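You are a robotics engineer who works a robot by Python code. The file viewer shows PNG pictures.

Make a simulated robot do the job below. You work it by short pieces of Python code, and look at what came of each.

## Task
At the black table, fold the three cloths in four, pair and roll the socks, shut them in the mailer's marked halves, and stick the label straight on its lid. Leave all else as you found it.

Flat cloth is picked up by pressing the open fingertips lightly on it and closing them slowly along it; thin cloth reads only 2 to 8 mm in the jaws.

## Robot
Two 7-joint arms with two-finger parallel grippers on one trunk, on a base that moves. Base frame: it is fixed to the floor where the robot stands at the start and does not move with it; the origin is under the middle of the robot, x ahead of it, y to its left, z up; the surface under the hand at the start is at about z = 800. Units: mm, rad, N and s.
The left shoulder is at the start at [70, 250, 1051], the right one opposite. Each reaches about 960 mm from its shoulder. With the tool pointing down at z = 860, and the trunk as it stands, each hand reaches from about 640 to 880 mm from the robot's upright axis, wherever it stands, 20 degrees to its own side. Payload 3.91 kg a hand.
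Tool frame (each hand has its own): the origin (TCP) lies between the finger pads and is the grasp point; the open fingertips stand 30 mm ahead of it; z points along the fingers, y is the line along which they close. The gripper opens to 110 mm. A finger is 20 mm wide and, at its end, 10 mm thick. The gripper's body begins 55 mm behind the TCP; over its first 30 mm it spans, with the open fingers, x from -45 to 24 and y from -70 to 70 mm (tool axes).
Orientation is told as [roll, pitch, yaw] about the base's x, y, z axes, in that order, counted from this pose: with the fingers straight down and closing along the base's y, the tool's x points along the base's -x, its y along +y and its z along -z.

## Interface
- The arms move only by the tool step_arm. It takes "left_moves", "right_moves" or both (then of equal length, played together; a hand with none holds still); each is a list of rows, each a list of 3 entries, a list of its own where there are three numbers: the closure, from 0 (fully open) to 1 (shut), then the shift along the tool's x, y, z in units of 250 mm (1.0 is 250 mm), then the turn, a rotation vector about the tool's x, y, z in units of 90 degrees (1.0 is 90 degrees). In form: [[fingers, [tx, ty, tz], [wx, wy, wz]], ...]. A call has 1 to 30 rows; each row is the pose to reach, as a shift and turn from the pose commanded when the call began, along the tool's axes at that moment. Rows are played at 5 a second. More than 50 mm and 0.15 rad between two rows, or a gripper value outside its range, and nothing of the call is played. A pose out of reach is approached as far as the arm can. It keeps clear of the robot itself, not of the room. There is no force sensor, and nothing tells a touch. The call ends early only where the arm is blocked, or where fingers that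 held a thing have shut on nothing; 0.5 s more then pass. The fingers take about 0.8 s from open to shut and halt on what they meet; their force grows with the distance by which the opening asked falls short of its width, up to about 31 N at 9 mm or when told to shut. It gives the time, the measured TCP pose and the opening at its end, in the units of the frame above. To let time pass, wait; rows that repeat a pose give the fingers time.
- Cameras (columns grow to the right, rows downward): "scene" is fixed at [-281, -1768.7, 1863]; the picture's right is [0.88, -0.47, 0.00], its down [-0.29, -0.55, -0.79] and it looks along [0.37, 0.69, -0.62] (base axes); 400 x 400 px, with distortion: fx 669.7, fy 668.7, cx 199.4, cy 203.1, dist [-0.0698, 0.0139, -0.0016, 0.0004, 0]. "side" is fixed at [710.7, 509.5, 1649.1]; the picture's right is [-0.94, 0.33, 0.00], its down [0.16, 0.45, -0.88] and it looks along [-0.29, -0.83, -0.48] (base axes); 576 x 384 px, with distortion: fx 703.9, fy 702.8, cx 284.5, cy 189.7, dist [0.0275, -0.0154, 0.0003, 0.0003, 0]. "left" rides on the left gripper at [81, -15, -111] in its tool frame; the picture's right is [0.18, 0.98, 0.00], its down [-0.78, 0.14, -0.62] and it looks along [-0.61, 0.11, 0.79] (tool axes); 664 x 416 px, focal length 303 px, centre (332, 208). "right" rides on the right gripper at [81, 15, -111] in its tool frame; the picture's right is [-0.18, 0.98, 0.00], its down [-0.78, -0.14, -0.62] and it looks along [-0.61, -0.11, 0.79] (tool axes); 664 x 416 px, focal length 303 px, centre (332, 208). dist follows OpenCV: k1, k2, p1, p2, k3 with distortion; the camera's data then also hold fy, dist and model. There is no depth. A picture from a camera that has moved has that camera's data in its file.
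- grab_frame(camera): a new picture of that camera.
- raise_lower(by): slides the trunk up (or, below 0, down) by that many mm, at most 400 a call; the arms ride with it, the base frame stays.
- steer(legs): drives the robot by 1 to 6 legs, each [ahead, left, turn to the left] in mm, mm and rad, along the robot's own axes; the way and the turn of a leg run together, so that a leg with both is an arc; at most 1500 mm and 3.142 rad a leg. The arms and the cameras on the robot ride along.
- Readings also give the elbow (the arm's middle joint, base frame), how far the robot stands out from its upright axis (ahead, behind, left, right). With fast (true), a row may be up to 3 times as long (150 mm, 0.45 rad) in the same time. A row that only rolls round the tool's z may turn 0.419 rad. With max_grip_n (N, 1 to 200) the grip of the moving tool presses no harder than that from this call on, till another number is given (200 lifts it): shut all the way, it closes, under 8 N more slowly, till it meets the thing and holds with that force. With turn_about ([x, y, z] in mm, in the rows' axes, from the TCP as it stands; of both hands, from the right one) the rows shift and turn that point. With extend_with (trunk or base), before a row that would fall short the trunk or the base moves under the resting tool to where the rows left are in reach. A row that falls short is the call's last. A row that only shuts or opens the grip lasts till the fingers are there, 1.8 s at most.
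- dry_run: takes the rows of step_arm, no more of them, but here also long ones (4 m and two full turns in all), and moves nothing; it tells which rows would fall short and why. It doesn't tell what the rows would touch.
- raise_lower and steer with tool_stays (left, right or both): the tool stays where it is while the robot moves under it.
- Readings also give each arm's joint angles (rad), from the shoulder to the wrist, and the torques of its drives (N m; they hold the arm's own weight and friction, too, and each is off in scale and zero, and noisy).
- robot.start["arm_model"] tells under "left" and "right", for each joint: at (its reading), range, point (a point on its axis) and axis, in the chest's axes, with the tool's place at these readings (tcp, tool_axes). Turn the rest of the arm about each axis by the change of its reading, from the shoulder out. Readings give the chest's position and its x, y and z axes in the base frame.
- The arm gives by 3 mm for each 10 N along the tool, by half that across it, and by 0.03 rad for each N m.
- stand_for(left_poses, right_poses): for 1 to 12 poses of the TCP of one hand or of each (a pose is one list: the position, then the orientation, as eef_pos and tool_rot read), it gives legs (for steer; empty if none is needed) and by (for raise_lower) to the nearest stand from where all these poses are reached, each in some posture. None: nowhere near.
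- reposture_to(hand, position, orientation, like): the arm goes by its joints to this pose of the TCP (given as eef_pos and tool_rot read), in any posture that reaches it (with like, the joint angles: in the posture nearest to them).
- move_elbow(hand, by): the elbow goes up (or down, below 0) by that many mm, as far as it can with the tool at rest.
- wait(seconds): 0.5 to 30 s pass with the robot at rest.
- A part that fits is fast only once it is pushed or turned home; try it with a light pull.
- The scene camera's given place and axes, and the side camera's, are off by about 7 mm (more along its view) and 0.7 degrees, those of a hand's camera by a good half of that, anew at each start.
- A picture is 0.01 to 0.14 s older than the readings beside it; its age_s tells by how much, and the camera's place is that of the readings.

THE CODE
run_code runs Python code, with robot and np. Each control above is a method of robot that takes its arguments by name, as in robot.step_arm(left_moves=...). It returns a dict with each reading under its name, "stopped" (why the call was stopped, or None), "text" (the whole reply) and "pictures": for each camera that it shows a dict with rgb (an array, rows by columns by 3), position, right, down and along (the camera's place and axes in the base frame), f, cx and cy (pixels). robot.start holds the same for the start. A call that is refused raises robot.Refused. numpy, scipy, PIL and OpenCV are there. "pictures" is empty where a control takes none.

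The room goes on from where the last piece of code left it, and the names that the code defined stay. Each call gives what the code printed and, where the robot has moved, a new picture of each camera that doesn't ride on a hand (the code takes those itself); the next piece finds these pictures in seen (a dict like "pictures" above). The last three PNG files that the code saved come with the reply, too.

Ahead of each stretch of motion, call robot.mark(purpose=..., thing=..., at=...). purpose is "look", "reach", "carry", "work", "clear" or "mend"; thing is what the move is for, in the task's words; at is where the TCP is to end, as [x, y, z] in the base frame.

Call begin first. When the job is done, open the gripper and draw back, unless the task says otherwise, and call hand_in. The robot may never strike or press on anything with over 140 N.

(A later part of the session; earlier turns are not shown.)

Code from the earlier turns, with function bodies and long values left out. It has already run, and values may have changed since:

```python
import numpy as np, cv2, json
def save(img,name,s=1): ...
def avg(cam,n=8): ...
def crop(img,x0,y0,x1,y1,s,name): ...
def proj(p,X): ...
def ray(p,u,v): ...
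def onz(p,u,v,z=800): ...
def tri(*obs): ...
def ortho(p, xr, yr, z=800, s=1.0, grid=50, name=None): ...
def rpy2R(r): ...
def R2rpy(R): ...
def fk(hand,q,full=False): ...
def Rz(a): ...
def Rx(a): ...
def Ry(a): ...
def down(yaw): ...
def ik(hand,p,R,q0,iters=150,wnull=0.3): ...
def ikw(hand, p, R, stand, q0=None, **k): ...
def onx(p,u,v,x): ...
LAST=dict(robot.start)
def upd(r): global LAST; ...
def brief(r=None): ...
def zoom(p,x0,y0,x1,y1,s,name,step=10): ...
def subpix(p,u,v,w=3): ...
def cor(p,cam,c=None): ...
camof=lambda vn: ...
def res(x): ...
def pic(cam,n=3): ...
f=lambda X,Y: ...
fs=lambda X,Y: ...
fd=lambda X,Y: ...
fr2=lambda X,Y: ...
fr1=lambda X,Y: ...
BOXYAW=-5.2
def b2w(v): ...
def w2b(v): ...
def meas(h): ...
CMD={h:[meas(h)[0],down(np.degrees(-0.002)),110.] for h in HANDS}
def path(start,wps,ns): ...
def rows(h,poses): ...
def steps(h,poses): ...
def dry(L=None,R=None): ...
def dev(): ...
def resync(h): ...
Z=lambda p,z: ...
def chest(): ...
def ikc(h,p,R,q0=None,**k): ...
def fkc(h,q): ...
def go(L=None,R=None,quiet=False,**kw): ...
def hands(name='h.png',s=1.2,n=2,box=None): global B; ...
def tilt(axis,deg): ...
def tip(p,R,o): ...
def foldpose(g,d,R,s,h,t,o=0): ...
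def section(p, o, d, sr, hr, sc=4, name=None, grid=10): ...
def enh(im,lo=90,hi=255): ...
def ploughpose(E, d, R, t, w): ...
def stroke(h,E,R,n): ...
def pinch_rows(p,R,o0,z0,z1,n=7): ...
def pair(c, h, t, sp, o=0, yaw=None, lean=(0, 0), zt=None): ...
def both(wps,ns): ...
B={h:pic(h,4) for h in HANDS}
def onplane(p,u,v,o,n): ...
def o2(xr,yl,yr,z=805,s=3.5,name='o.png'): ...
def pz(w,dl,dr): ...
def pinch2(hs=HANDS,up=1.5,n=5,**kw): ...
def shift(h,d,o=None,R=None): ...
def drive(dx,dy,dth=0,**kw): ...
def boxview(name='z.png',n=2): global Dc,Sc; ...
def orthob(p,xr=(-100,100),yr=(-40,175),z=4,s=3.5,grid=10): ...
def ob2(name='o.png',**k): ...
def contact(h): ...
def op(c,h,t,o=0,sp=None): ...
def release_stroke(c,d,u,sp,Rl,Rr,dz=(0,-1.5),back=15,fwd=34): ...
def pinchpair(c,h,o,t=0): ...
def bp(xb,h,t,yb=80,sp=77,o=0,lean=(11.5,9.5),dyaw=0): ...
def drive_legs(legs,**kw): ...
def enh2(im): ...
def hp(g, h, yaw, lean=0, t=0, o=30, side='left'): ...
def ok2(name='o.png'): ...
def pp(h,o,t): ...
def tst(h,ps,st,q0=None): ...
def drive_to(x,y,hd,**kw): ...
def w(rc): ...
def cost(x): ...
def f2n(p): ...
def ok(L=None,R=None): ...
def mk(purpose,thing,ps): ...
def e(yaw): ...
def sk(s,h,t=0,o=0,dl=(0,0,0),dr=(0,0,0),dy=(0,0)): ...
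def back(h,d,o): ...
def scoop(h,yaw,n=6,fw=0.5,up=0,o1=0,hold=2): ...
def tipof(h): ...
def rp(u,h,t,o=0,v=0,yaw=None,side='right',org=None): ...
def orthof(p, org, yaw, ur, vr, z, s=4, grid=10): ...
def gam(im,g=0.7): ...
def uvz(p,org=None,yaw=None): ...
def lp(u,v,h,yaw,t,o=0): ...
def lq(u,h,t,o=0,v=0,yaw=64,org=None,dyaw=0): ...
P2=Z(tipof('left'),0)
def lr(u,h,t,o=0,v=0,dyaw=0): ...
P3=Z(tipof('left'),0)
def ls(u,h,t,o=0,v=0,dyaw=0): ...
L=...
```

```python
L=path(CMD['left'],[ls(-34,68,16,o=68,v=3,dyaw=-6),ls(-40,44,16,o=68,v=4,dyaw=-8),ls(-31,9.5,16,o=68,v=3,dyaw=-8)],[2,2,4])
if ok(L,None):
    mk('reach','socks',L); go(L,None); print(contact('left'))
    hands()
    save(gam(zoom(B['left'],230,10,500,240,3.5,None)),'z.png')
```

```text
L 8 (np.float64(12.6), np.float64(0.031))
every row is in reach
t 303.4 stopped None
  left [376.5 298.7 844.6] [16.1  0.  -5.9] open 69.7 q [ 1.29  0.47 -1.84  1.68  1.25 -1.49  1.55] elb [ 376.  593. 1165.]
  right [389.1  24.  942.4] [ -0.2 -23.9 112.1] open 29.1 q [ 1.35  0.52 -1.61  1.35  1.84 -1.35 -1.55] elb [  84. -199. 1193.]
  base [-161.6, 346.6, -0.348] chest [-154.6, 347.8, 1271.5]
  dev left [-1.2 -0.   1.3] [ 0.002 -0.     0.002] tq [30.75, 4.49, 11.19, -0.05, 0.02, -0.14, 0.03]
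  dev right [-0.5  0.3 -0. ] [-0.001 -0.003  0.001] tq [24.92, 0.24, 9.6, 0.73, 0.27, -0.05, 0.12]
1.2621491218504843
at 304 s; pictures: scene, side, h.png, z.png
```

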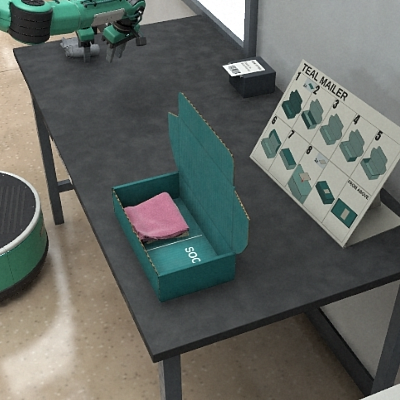

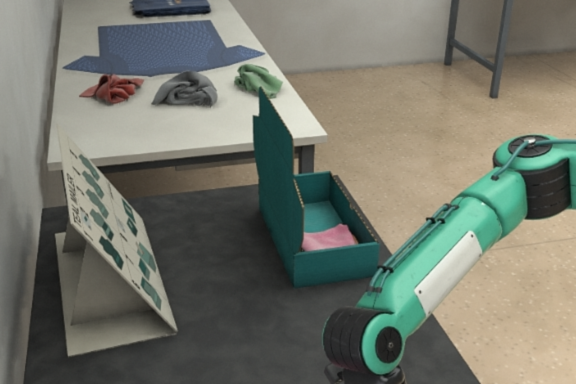

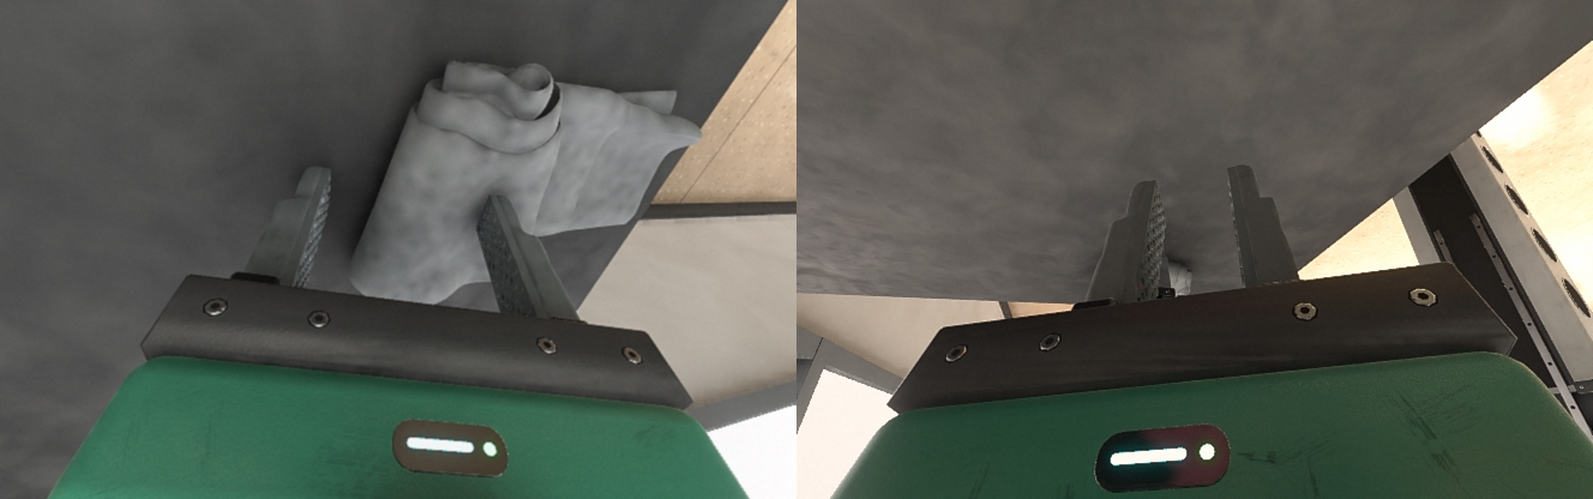

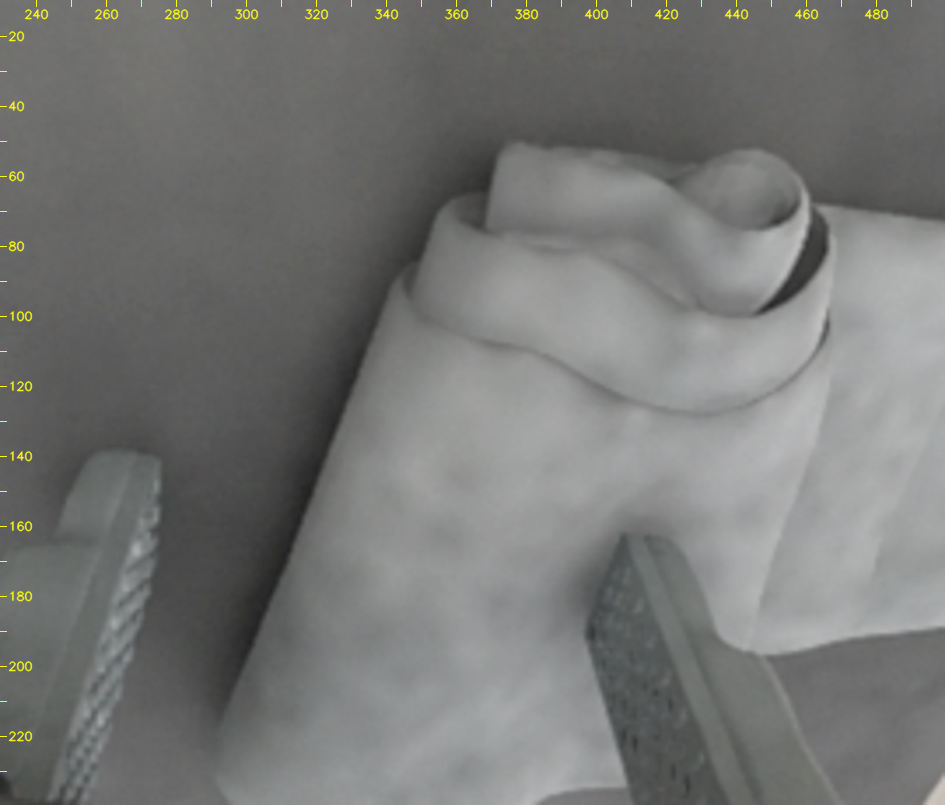

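```python
L=scoop('left',84,n=7,fw=0.22,up=4.5,o1=3,hold=1)
if ok(L,None):
    mk('reach','socks',L); go(L,None); print(contact('left'), uvz(tipof('left'),P3,92))
    hands()
    save(gam(zoom(B['left'],230,10,500,240,3.5,None)),'z.png')
    save(gam(orthof(B['left'],P3,92,(-90,160),(-70,70),825,s=3.1)),'o.png')
```

```text
L 8 (np.float64(2.1), np.float64(0.0))
every row is in reach
t 305.2 stopped None
  left [378.4 311.7 849.9] [16.3 -0.1 -5.9] open 10.4 q [ 1.3   0.5  -1.84  1.71  1.25 -1.5   1.55] elb [ 376.  606. 1169.]
  right [389.2  24.1 942.3] [ -0.2 -23.9 112.1] open 29.1 q [ 1.35  0.52 -1.61  1.35  1.84 -1.35 -1.55] elb [  84. -199. 1193.]
  base [-161.6, 346.6, -0.348] chest [-154.6, 347.9, 1271.5]
  dev left [-0.7 -0.8  1.8] [ 0.005 -0.001  0.002] tq [29.95, 4.4, 10.67, 0.04, 0.11, -0.19, 0.13]
  dev right [-0.4  0.4 -0.1] [-0.001 -0.003  0.001] tq [25.67, 0.82, 9.37, 0.77, 0.29, -0.04, 0.13]
1.7621491218504843 [-17.3   1.1 819.3]
at 305 s; pictures: scene, side, h.png, z.png, o.png
```

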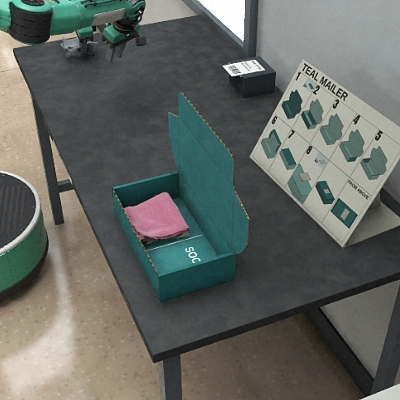

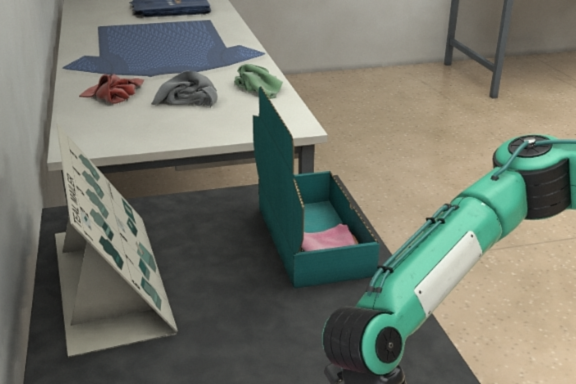

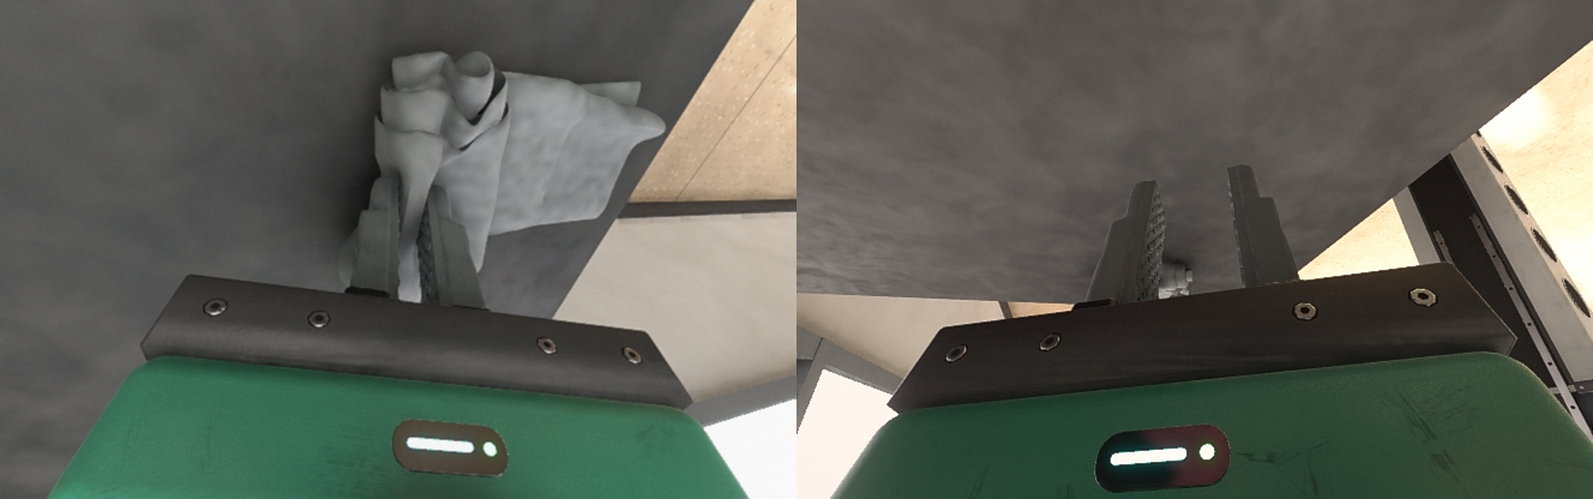

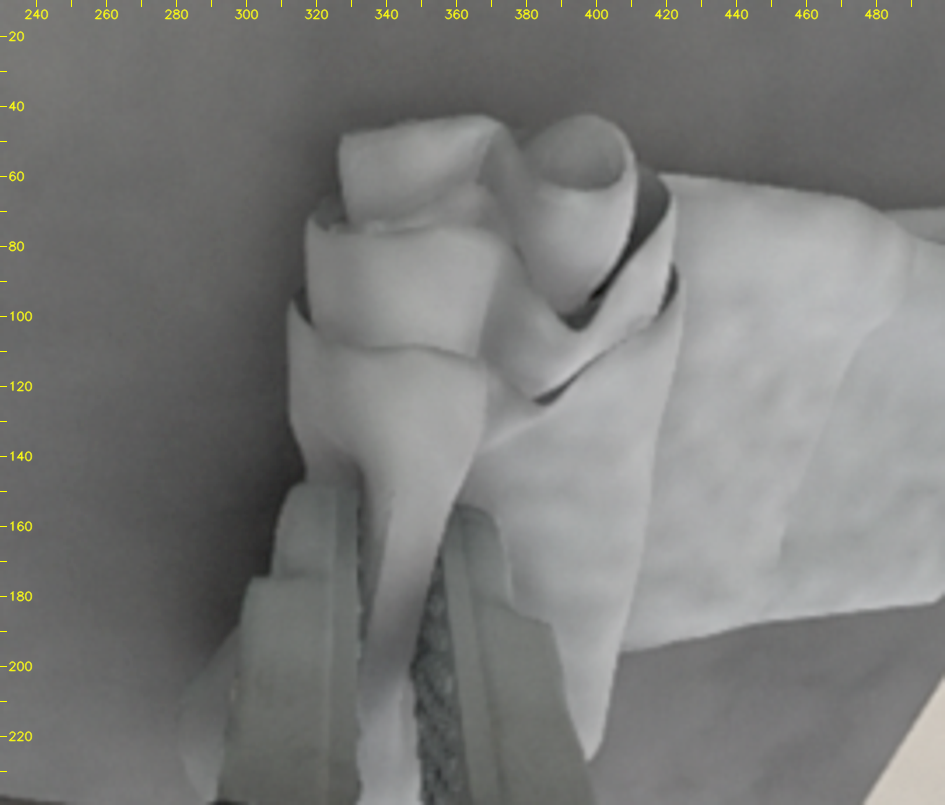

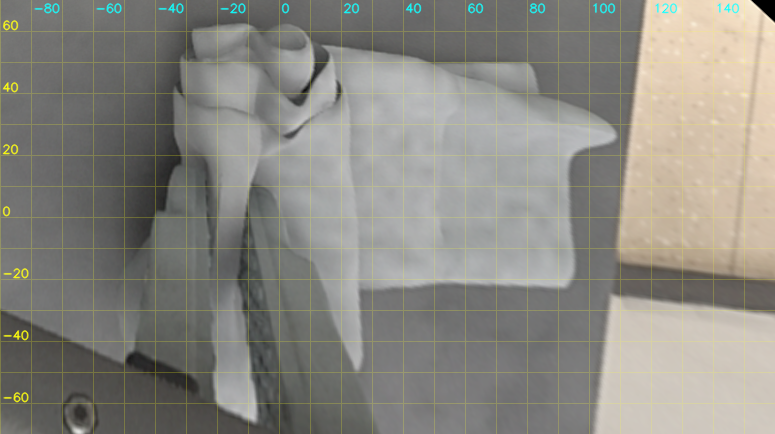

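```python
L=path(CMD['left'],[ls(-11,33,-3,o=3,v=1,dyaw=-6),ls(11,45,-28,o=3,v=2,dyaw=-3),ls(41,39,-48,o=3,v=3,dyaw=0),ls(68,27,-53,o=3,v=4,dyaw=2)],[3,4,3,3])
if ok(L,None):
    mk('work','socks',L); go(L,None); print(contact('left'), uvz(tipof('left'),P3,92))
    hands(); Sc=pic('scene',6)
    save(np.hstack([gam(zoom(B['left'],250,20,470,220,4.05,None)),gam(zoom(Sc,40,10,120,80,11.6,None))[:810]]),'z.png')
    save(gam(orthof(B['left'],P3,92,(-40,180),(-70,80),815,s=3.1)),'o.png')
```

```text
L 13 (np.float64(14.6), np.float64(0.118))
every row is in reach
t 308.4 stopped None
  left [372.3 430.1 851.7] [-52.6  -0.1   3.9] open 9.9 q [ 0.76  1.22 -1.48  1.92  2.03 -0.3   0.39] elb [ 222.  869. 1159.]
  right [389.7  25.1 942.6] [-1.000e-01 -2.390e+01  1.121e+02] open 29.1 q [ 1.35  0.52 -1.61  1.34  1.84 -1.35 -1.56] elb [  85. -199. 1192.]
  base [-161.6, 346.7, -0.348] chest [-155.1, 349.3, 1271.4]
  dev left [-0.1  0.3  1.6] [ 0.007 -0.002 -0.002] tq [16.44, 18.13, 10.69, 0.94, 0.34, 0.43, 0.1]
  dev right [0.1 1.4 0.2] [-0.001 -0.002  0.001] tq [25.15, 0.26, 9.5, 0.58, 0.26, -0.11, 0.05]
1.6455493054386352 [ 68.   4. 832.]
at 309 s; pictures: scene, side, h.png, z.png, o.png
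```

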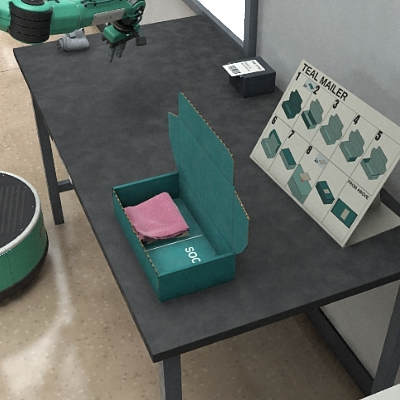

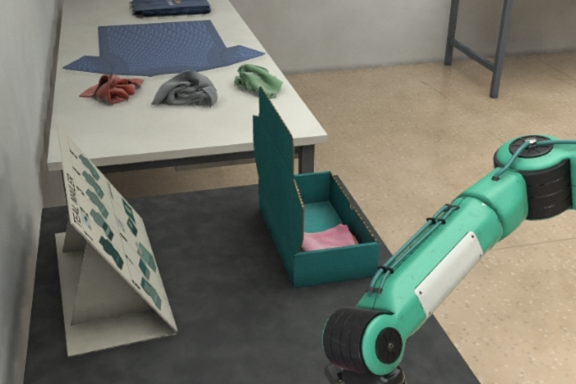

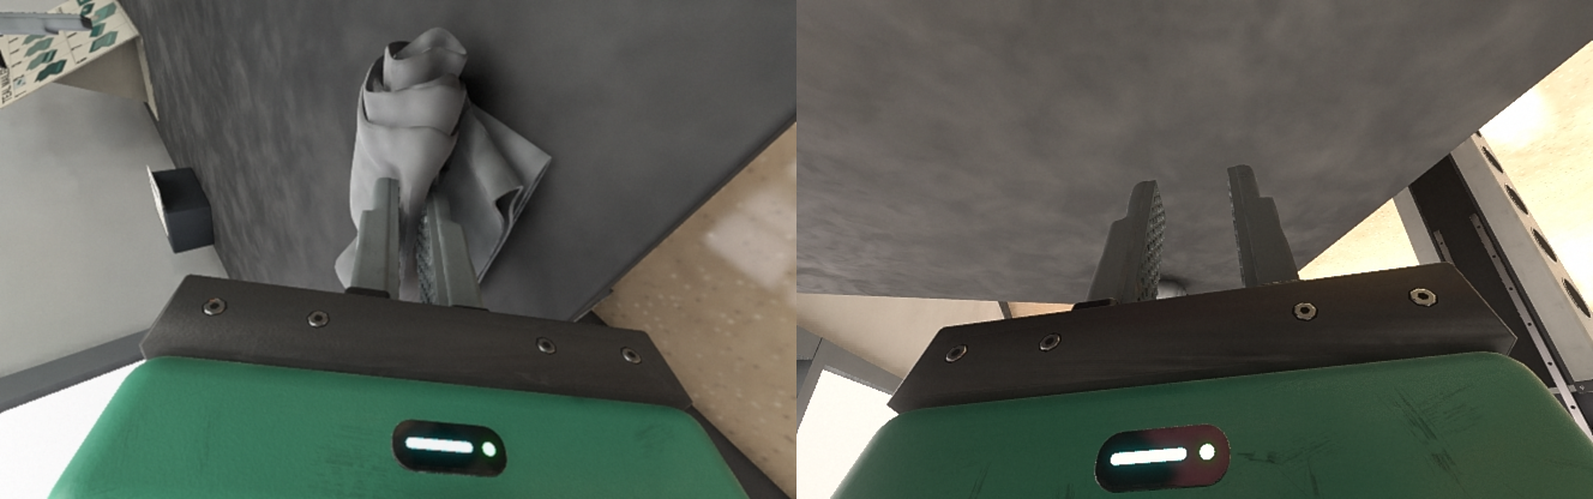

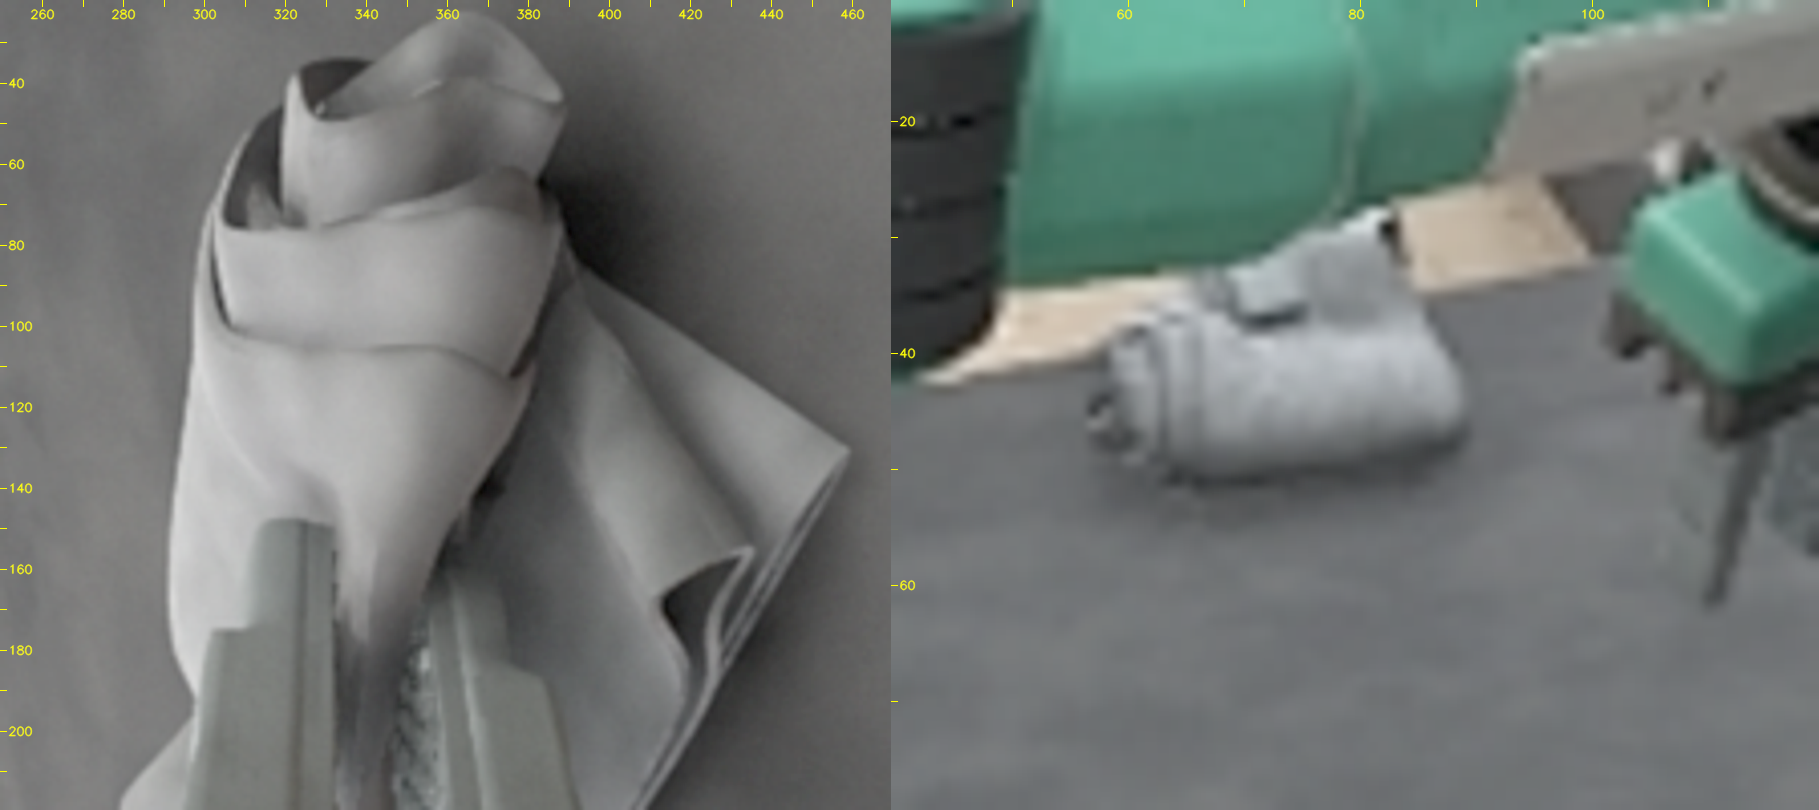

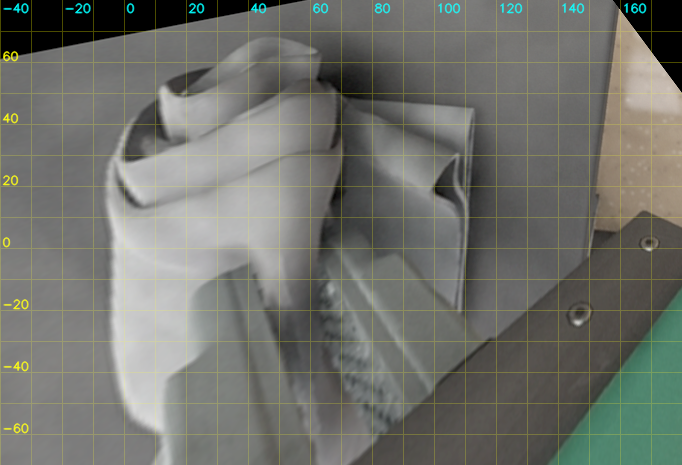

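```python
P4=Z(tipof('left'),0)
def lt(u,h,t,o=0,v=0,dyaw=0): return lq(u,h,t,o=o,v=v,yaw=92,org=P4,dyaw=dyaw)
L=path(CMD['left'],[lt(4,26,-53,o=3,dyaw=2),lt(-1,34,-53,o=26,dyaw=2),lt(30,58,-46,o=28,dyaw=2),lt(16,90,-20,o=60),lt(-10,90,8,o=100,dyaw=-2)],[1,2,3,4,4])
if ok(L,None):
    mk('work','socks',L); go(L,None)
    hands(); Sc=pic('scene',6)
    save(np.hstack([gam(zoom(B['left'],230,10,450,210,4.05,None)),gam(zoom(Sc,40,10,120,80,11.6,None))[:810]]),'z.png')
    save(np.hstack([gam(orthof(p,P4,92,(-100,100),(-80,80),825,s=3.5)) for p in (B['left'],Sc)]),'o.png')
```

```text
L 14 (np.float64(16.8), np.float64(0.122))
every row is in reach
t 313.4 stopped None
  left [374.1 392.  925.5] [ 8.  -0.2  0.1] open 100.0 q [ 1.34  0.82 -1.73  2.    1.28 -1.48  1.58] elb [ 350.  726. 1205.]
  right [389.5  24.7 942.5] [-1.000e-01 -2.390e+01  1.121e+02] open 29.1 q [ 1.35  0.52 -1.61  1.34  1.84 -1.35 -1.55] elb [  84. -199. 1193.]
  base [-161.6, 346.6, -0.348] chest [-154.7, 348.5, 1272.5]
  dev left [-0.3  0.3  0.8] [ 0.    -0.003  0.001] tq [27.97, 6.25, 11.99, 0.09, 0.09, 0.02, 0.0]
  dev right [-0.1  1.   0.1] [-0.001 -0.002  0.001] tq [25.14, 0.44, 9.43, 0.69, 0.23, -0.01, 0.15]
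at 313 s; pictures: scene, side, h.png, z.png, o.png
```

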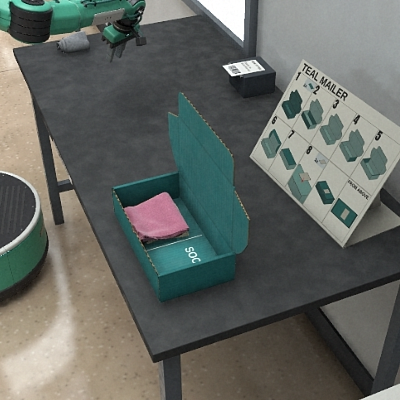

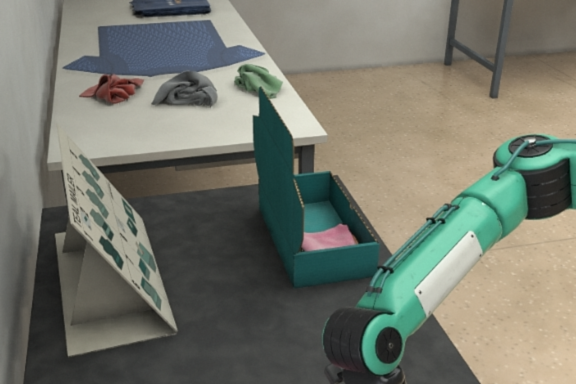

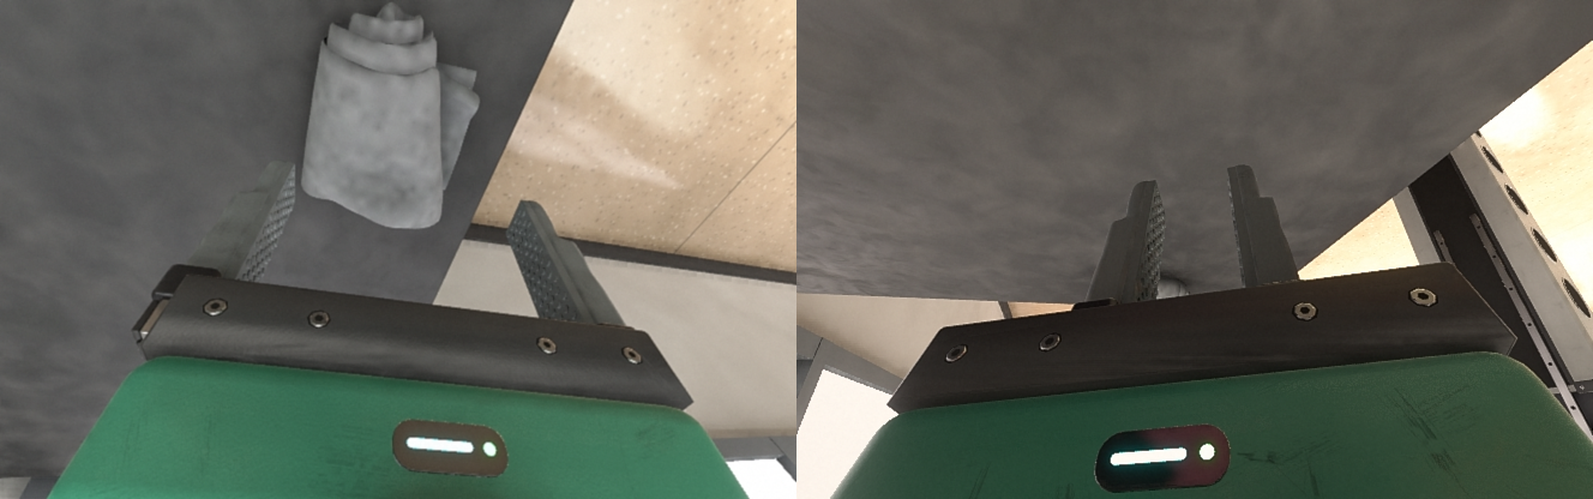

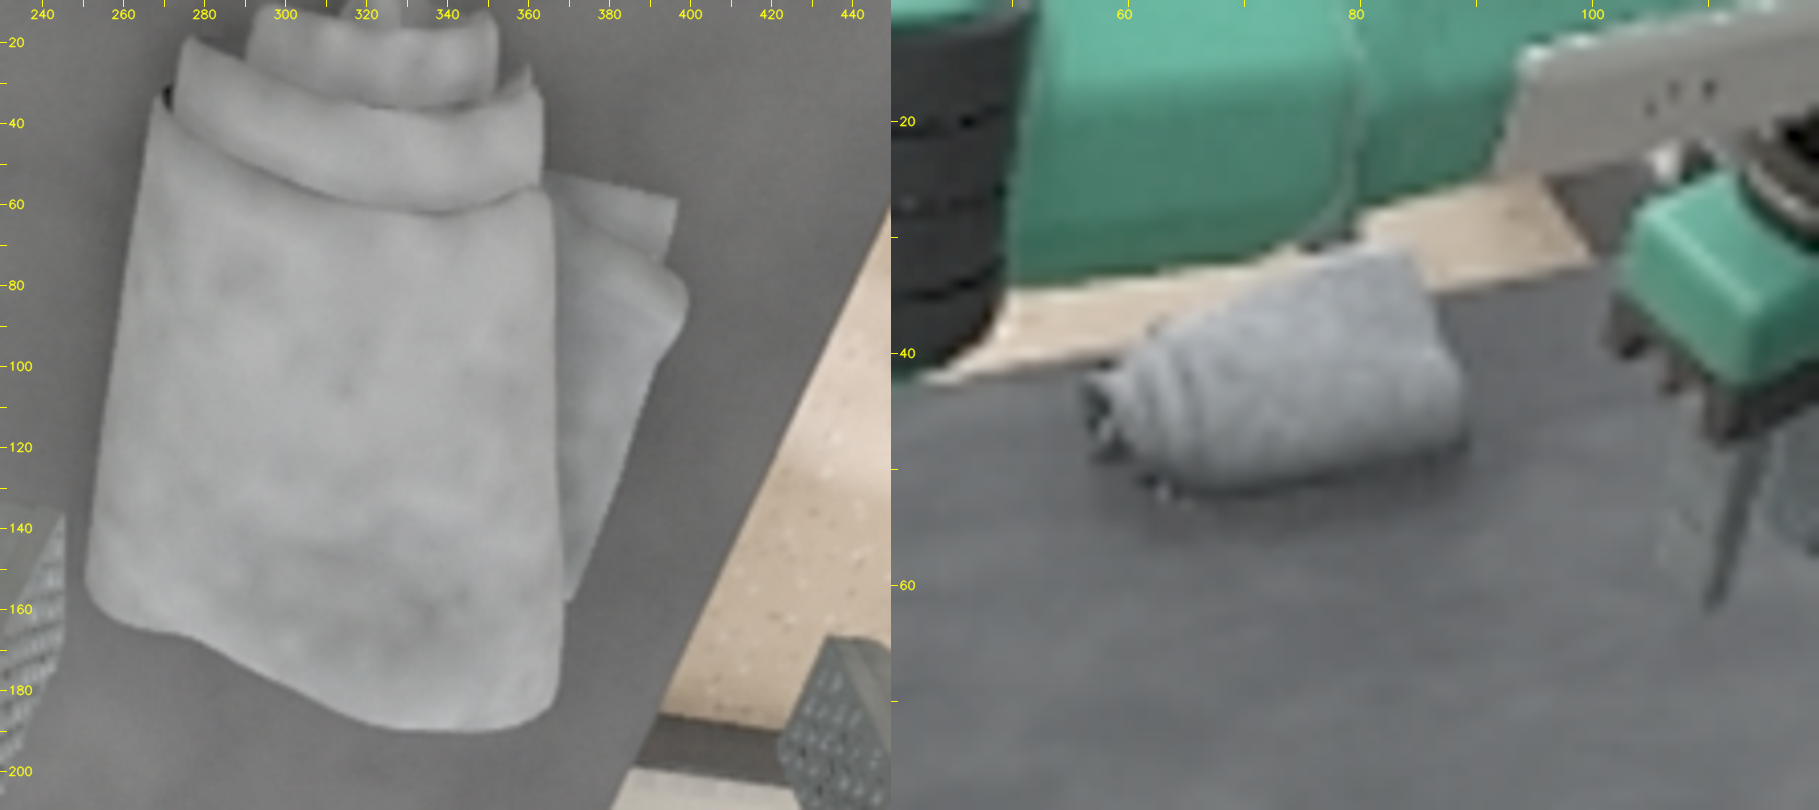

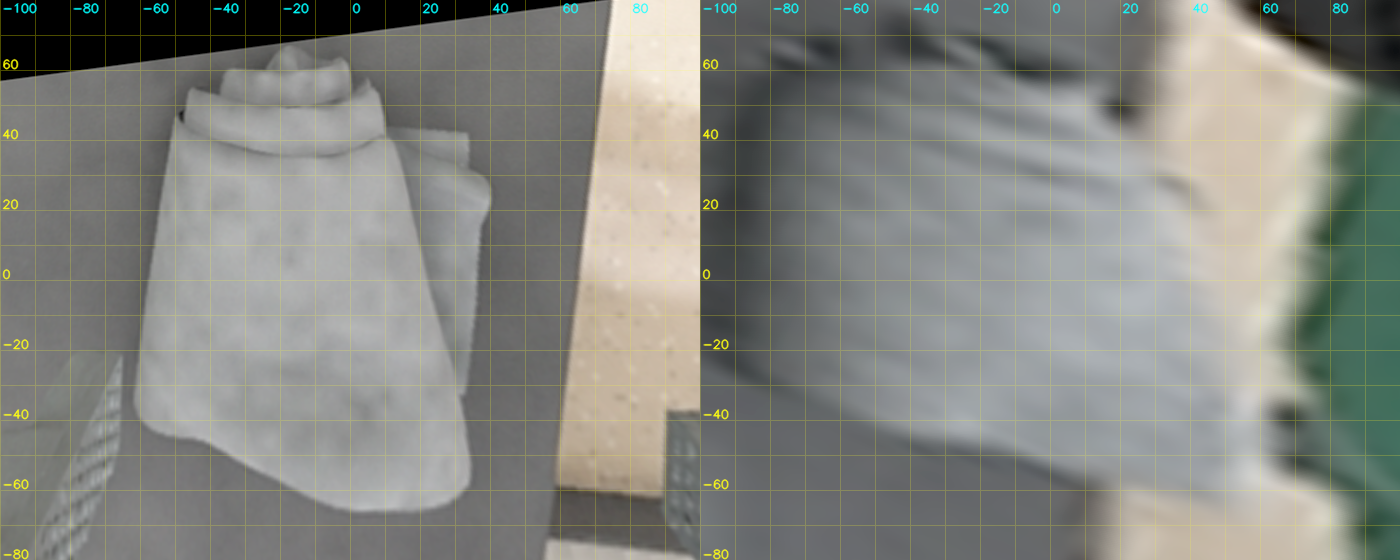

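```python
L=path(CMD['left'],[lt(-17,55,11,o=104,v=4,dyaw=1),lt(-17,13,12,o=104,v=5,dyaw=1)],[3,4])
if ok(L,None):
    mk('reach','socks',L); go(L,None); print(contact('left'))
    hands(); save(gam(zoom(B['left'],200,10,500,250,3.3,None)),'z.png')
```

```text
L 7 (np.float64(12.9), np.float64(0.025))
every row is in reach
t 315.2 stopped None
  left [369.7 383.1 847.9] [12.2 -0.1  3. ] open 102.9 q [ 1.23  0.72 -1.78  1.86  1.19 -1.45  1.64] elb [ 354.  692. 1163.]
  right [389.6  24.5 942.5] [-1.000e-01 -2.390e+01  1.121e+02] open 29.1 q [ 1.35  0.52 -1.61  1.34  1.84 -1.35 -1.55] elb [  84. -199. 1193.]
  base [-161.6, 346.6, -0.348] chest [-154.6, 348.3, 1272.6]
  dev left [-0.3  0.6  0.6] [ 0.004 -0.002  0.001] tq [27.83, 6.47, 11.01, 1.01, -0.03, 0.02, 0.15]
  dev right [0.  0.8 0.1] [-0.001 -0.002  0.001] tq [25.22, 0.46, 9.8, 0.83, 0.26, -0.06, 0.16]
0.5555719779857782
at 315 s; pictures: scene, side, h.png, z.png
```

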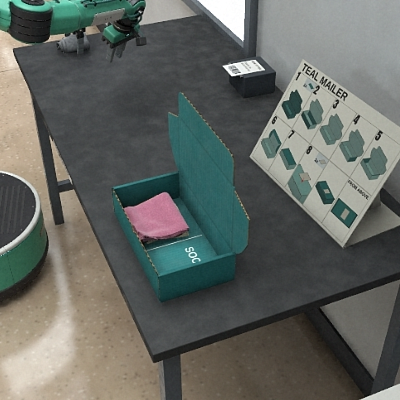

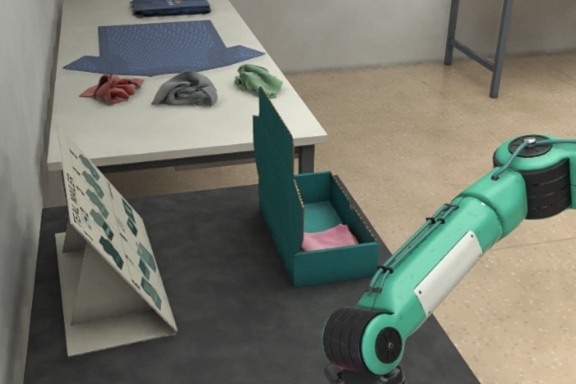

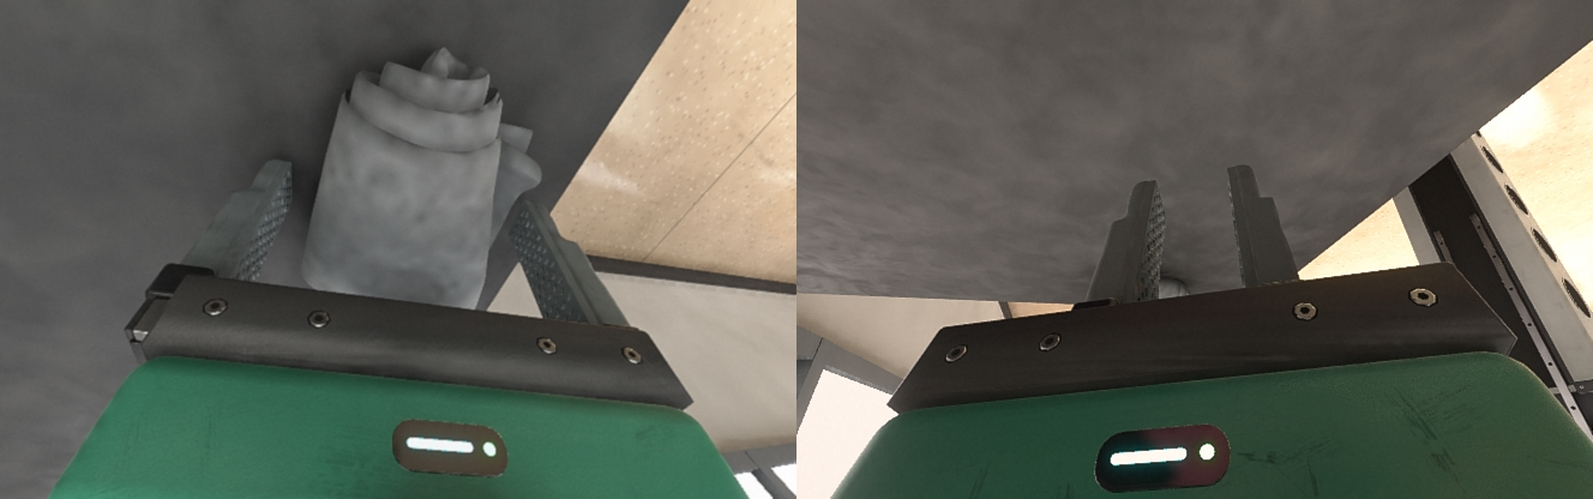

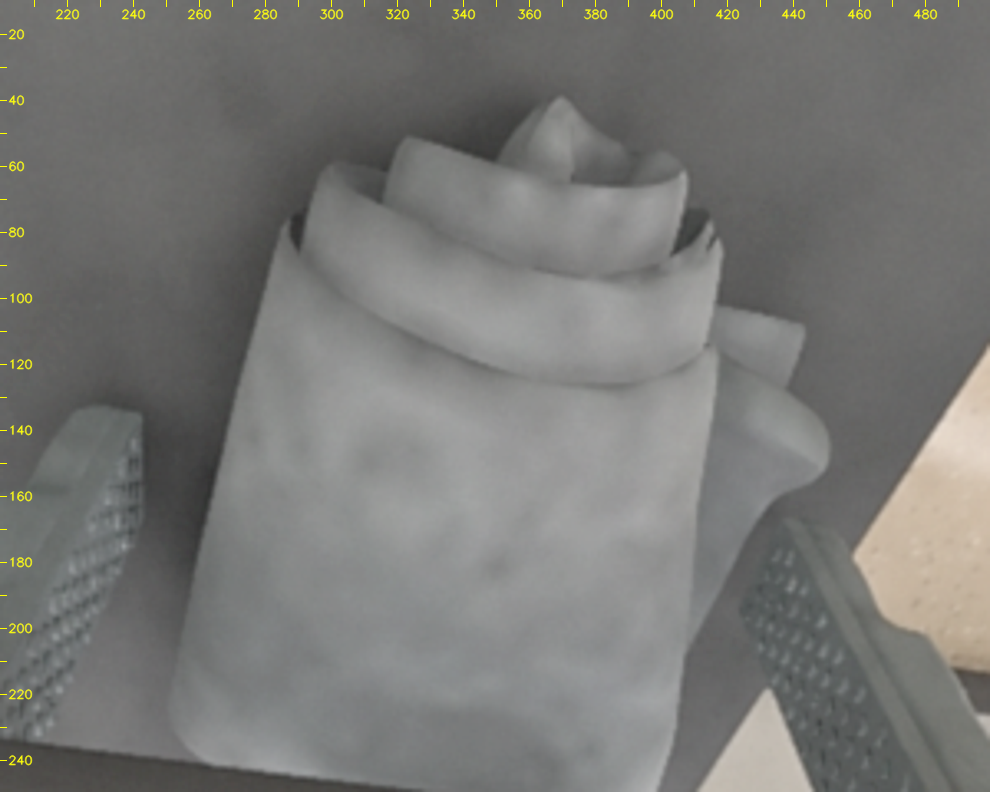

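```python
L=path(CMD['left'],[lt(-17,10,12,o=22,v=5,dyaw=1)],[6])
if ok(L,None):
    mk('reach','socks',L); go(L,None); print(contact('left'))
    hands(); Sc=pic('scene',4)
    save(np.hstack([gam(zoom(B['left'],230,10,450,250,3.38,None))[:810],gam(zoom(Sc,40,10,120,80,11.6,None))[:810]]),'z.png')
```

```text
L 6 (np.float64(0.5), np.float64(0.0))
every row is in reach
t 318.4 stopped None
  left [370.5 382.8 845.7] [12.   0.1  2.9] open 23.0 q [ 1.24  0.71 -1.8   1.85  1.2  -1.44  1.63] elb [ 355.  691. 1165.]
  right [389.4  24.4 942.6] [ -0.2 -23.9 112.1] open 29.1 q [ 1.35  0.52 -1.61  1.35  1.84 -1.35 -1.55] elb [  84. -199. 1192.]
  base [-161.6, 346.6, -0.348] chest [-154.9, 348.1, 1271.1]
  dev left [0.5 0.3 1.4] [-0.001  0.002 -0.001] tq [26.95, 5.32, 10.8, 0.06, 0.08, -0.08, 0.06]
  dev right [-0.2  0.7  0.2] [-0.001 -0.003  0.001] tq [24.89, 0.41, 9.32, 0.48, 0.25, -0.03, 0.11]
1.3555719779858464
at 319 s; pictures: scene, side, h.png, z.png
```

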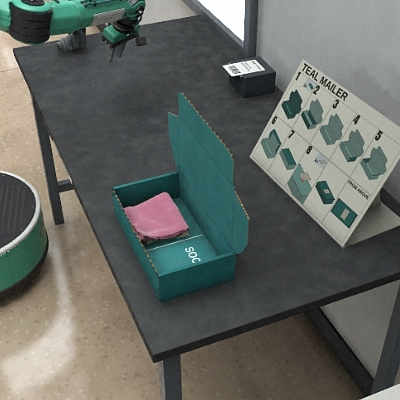

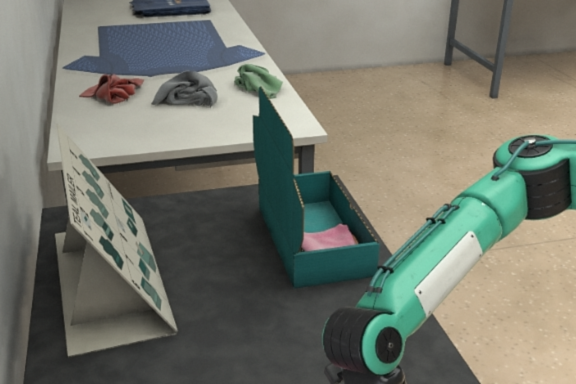

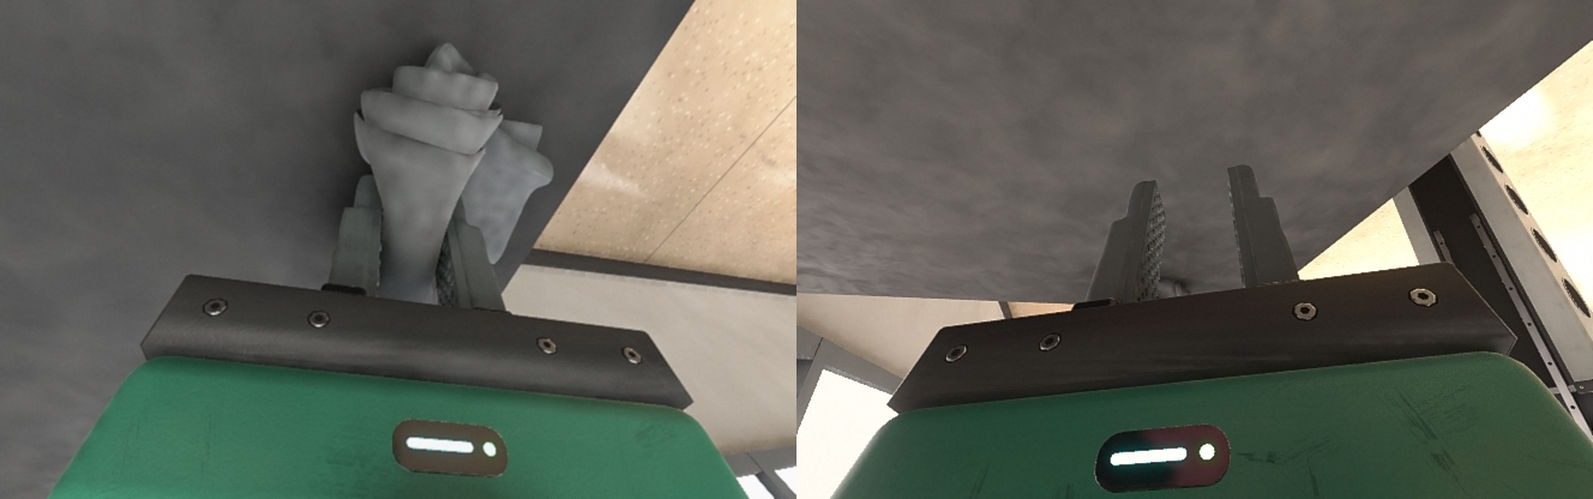

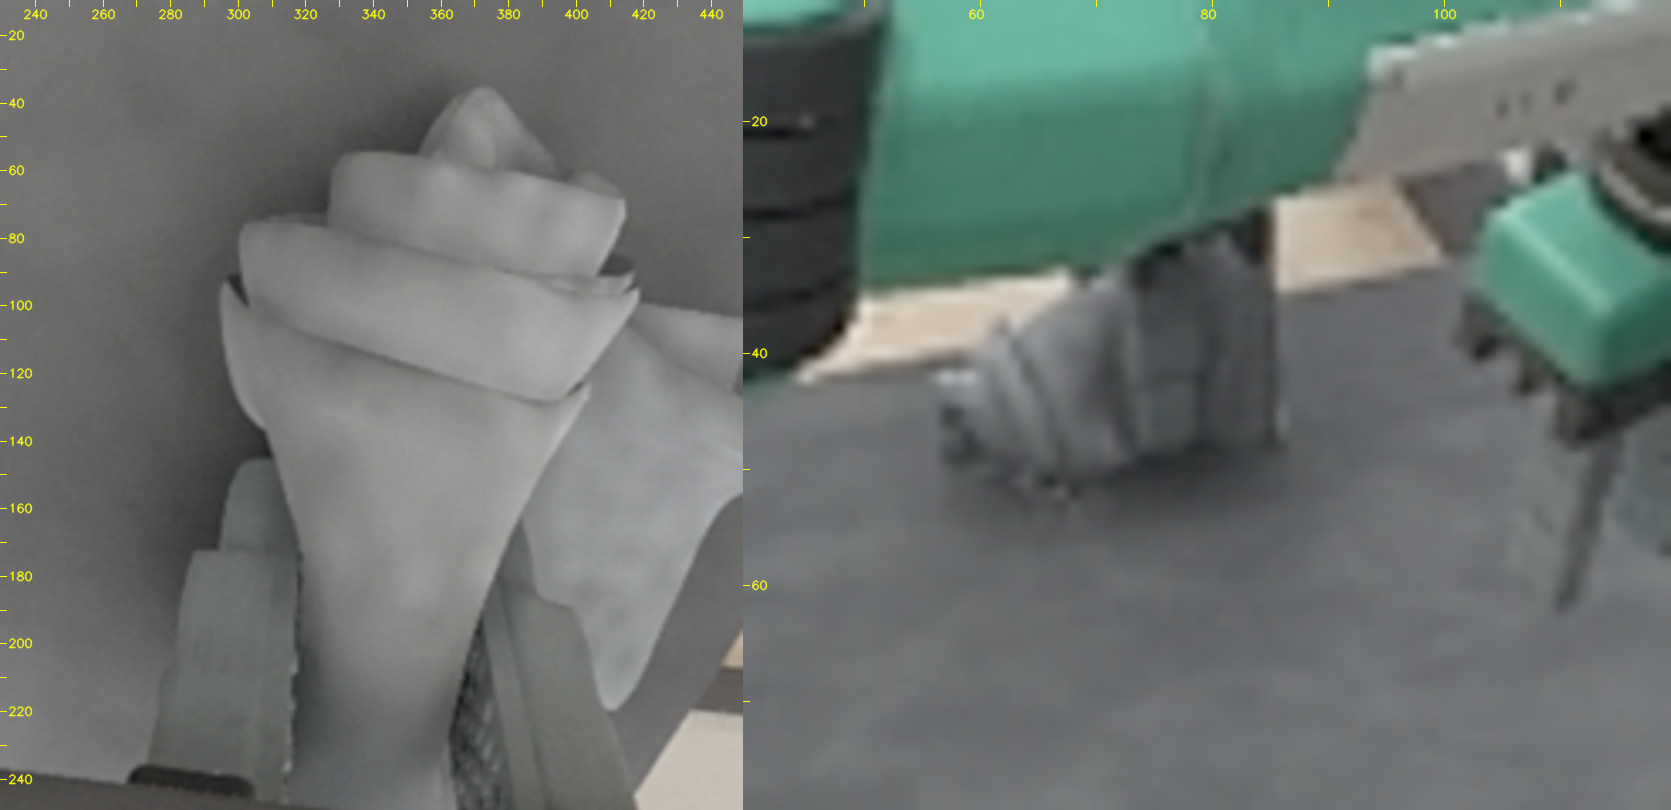

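```python
S2=b2w([-470,0,0]); st2=(S2[0],S2[1],BOXYAW,1272); print(S2)
ps=[hp(b2w([0,-78,0]),h,BOXYAW+90,t=t) for h,t in((190,0),(60,0),(10,-15))]
for x in tst('left',ps,st2): print(x)
x0,y0,th=LAST['robot x, y, heading']; hd=np.degrees(th)
def rel(a,b): return np.array([x0,y0,0])+Rz(hd)@[a,b,0]
pl,Rl,_=CMD['left']
L=path(CMD['left'],[(pl+[0,0,4],Rl,17),lt(-22,70,8,o=17,v=5),hp(rel(468,-60),195,hd+90,t=0,o=17)],[2,3,9])
R=path(CMD['right'],[hp(rel(450,-330),200,hd,lean=22,o=30,side='right')],[14])
if ok(L,R):
    mk('carry','socks',L); go(L,R)
    hands(); Sc=pic('scene',4); zoom(Sc,0,0,160,130,6,'z.png')
```

```text
[-254.46566735 -673.40268731  802.        ]
(np.float64(0.0), np.float64(0.55), 2, [1.57, 0.15, -1.72, 1.76, 1.54, -1.43, 1.62])
(np.float64(0.0), np.float64(0.54), 2, [1.25, 0.14, -1.7, 1.66, 1.24, -1.43, 1.56])
(np.float64(0.0), np.float64(0.68), 2, [0.96, 0.28, -1.5, 1.69, 1.03, -1.28, 1.39])
L 14 (np.float64(51.8), np.float64(0.045))
R 14 (np.float64(21.5), np.float64(0.052))
every row is in reach
NOT OK
at 319 s; pictures: scene, side
```

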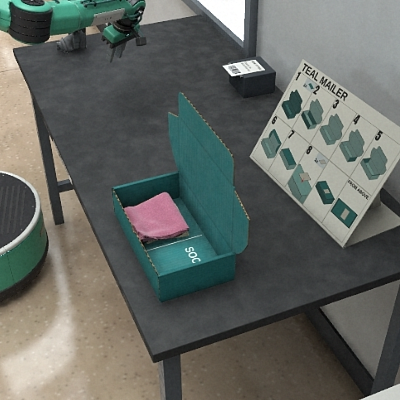

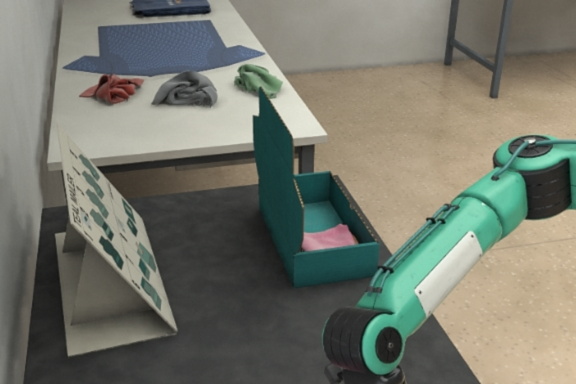

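```python
L=path(CMD['left'],[(pl+[0,0,4],Rl,17),lt(-22,70,8,o=17,v=5),hp(rel(468,-60),195,hd+90,t=0,o=17)],[2,3,11])
R=path(CMD['right'],[hp(rel(450,-330),200,hd,lean=22,o=30,side='right')],[16])
if ok(L,R):
    mk('carry','socks',L); go(L,R)
    hands(); Sc=pic('scene',4); zoom(Sc,0,0,160,130,6,'z.png')
```

```text
L 16 (np.float64(42.8), np.float64(0.037))
R 16 (np.float64(18.8), np.float64(0.046))
every row is in reach
t 323.3 stopped None
  left [ 257.5  130.8 1030.1] [  0.2   0.2 -19.9] open 19.4 q [ 1.45  0.2  -1.58  1.82  1.45 -1.57  1.63] elb [ 382.  481. 1225.]
  right [ 144.1 -128.4 1032.1] [ -0.3 -22.2  70.3] open 29.1 q [ 1.4   1.4  -1.57  2.11  1.77 -1.2  -0.94] elb [-234. -305. 1257.]
  base [-161.6, 346.6, -0.348] chest [-156.5, 346.6, 1271.1]
  dev left [-0.4  0.2  0.1] [0.004 0.003 0.001] tq [32.08, 0.75, 13.39, -0.88, 0.22, 0.19, 0.09]
  dev right [-1.  -0.8 -0.7] [ 0.002 -0.006  0.002] tq [11.49, 2.27, 8.72, 0.68, 0.15, 0.16, 0.07]
at 324 s; pictures: scene, side, h.png, z.png
```

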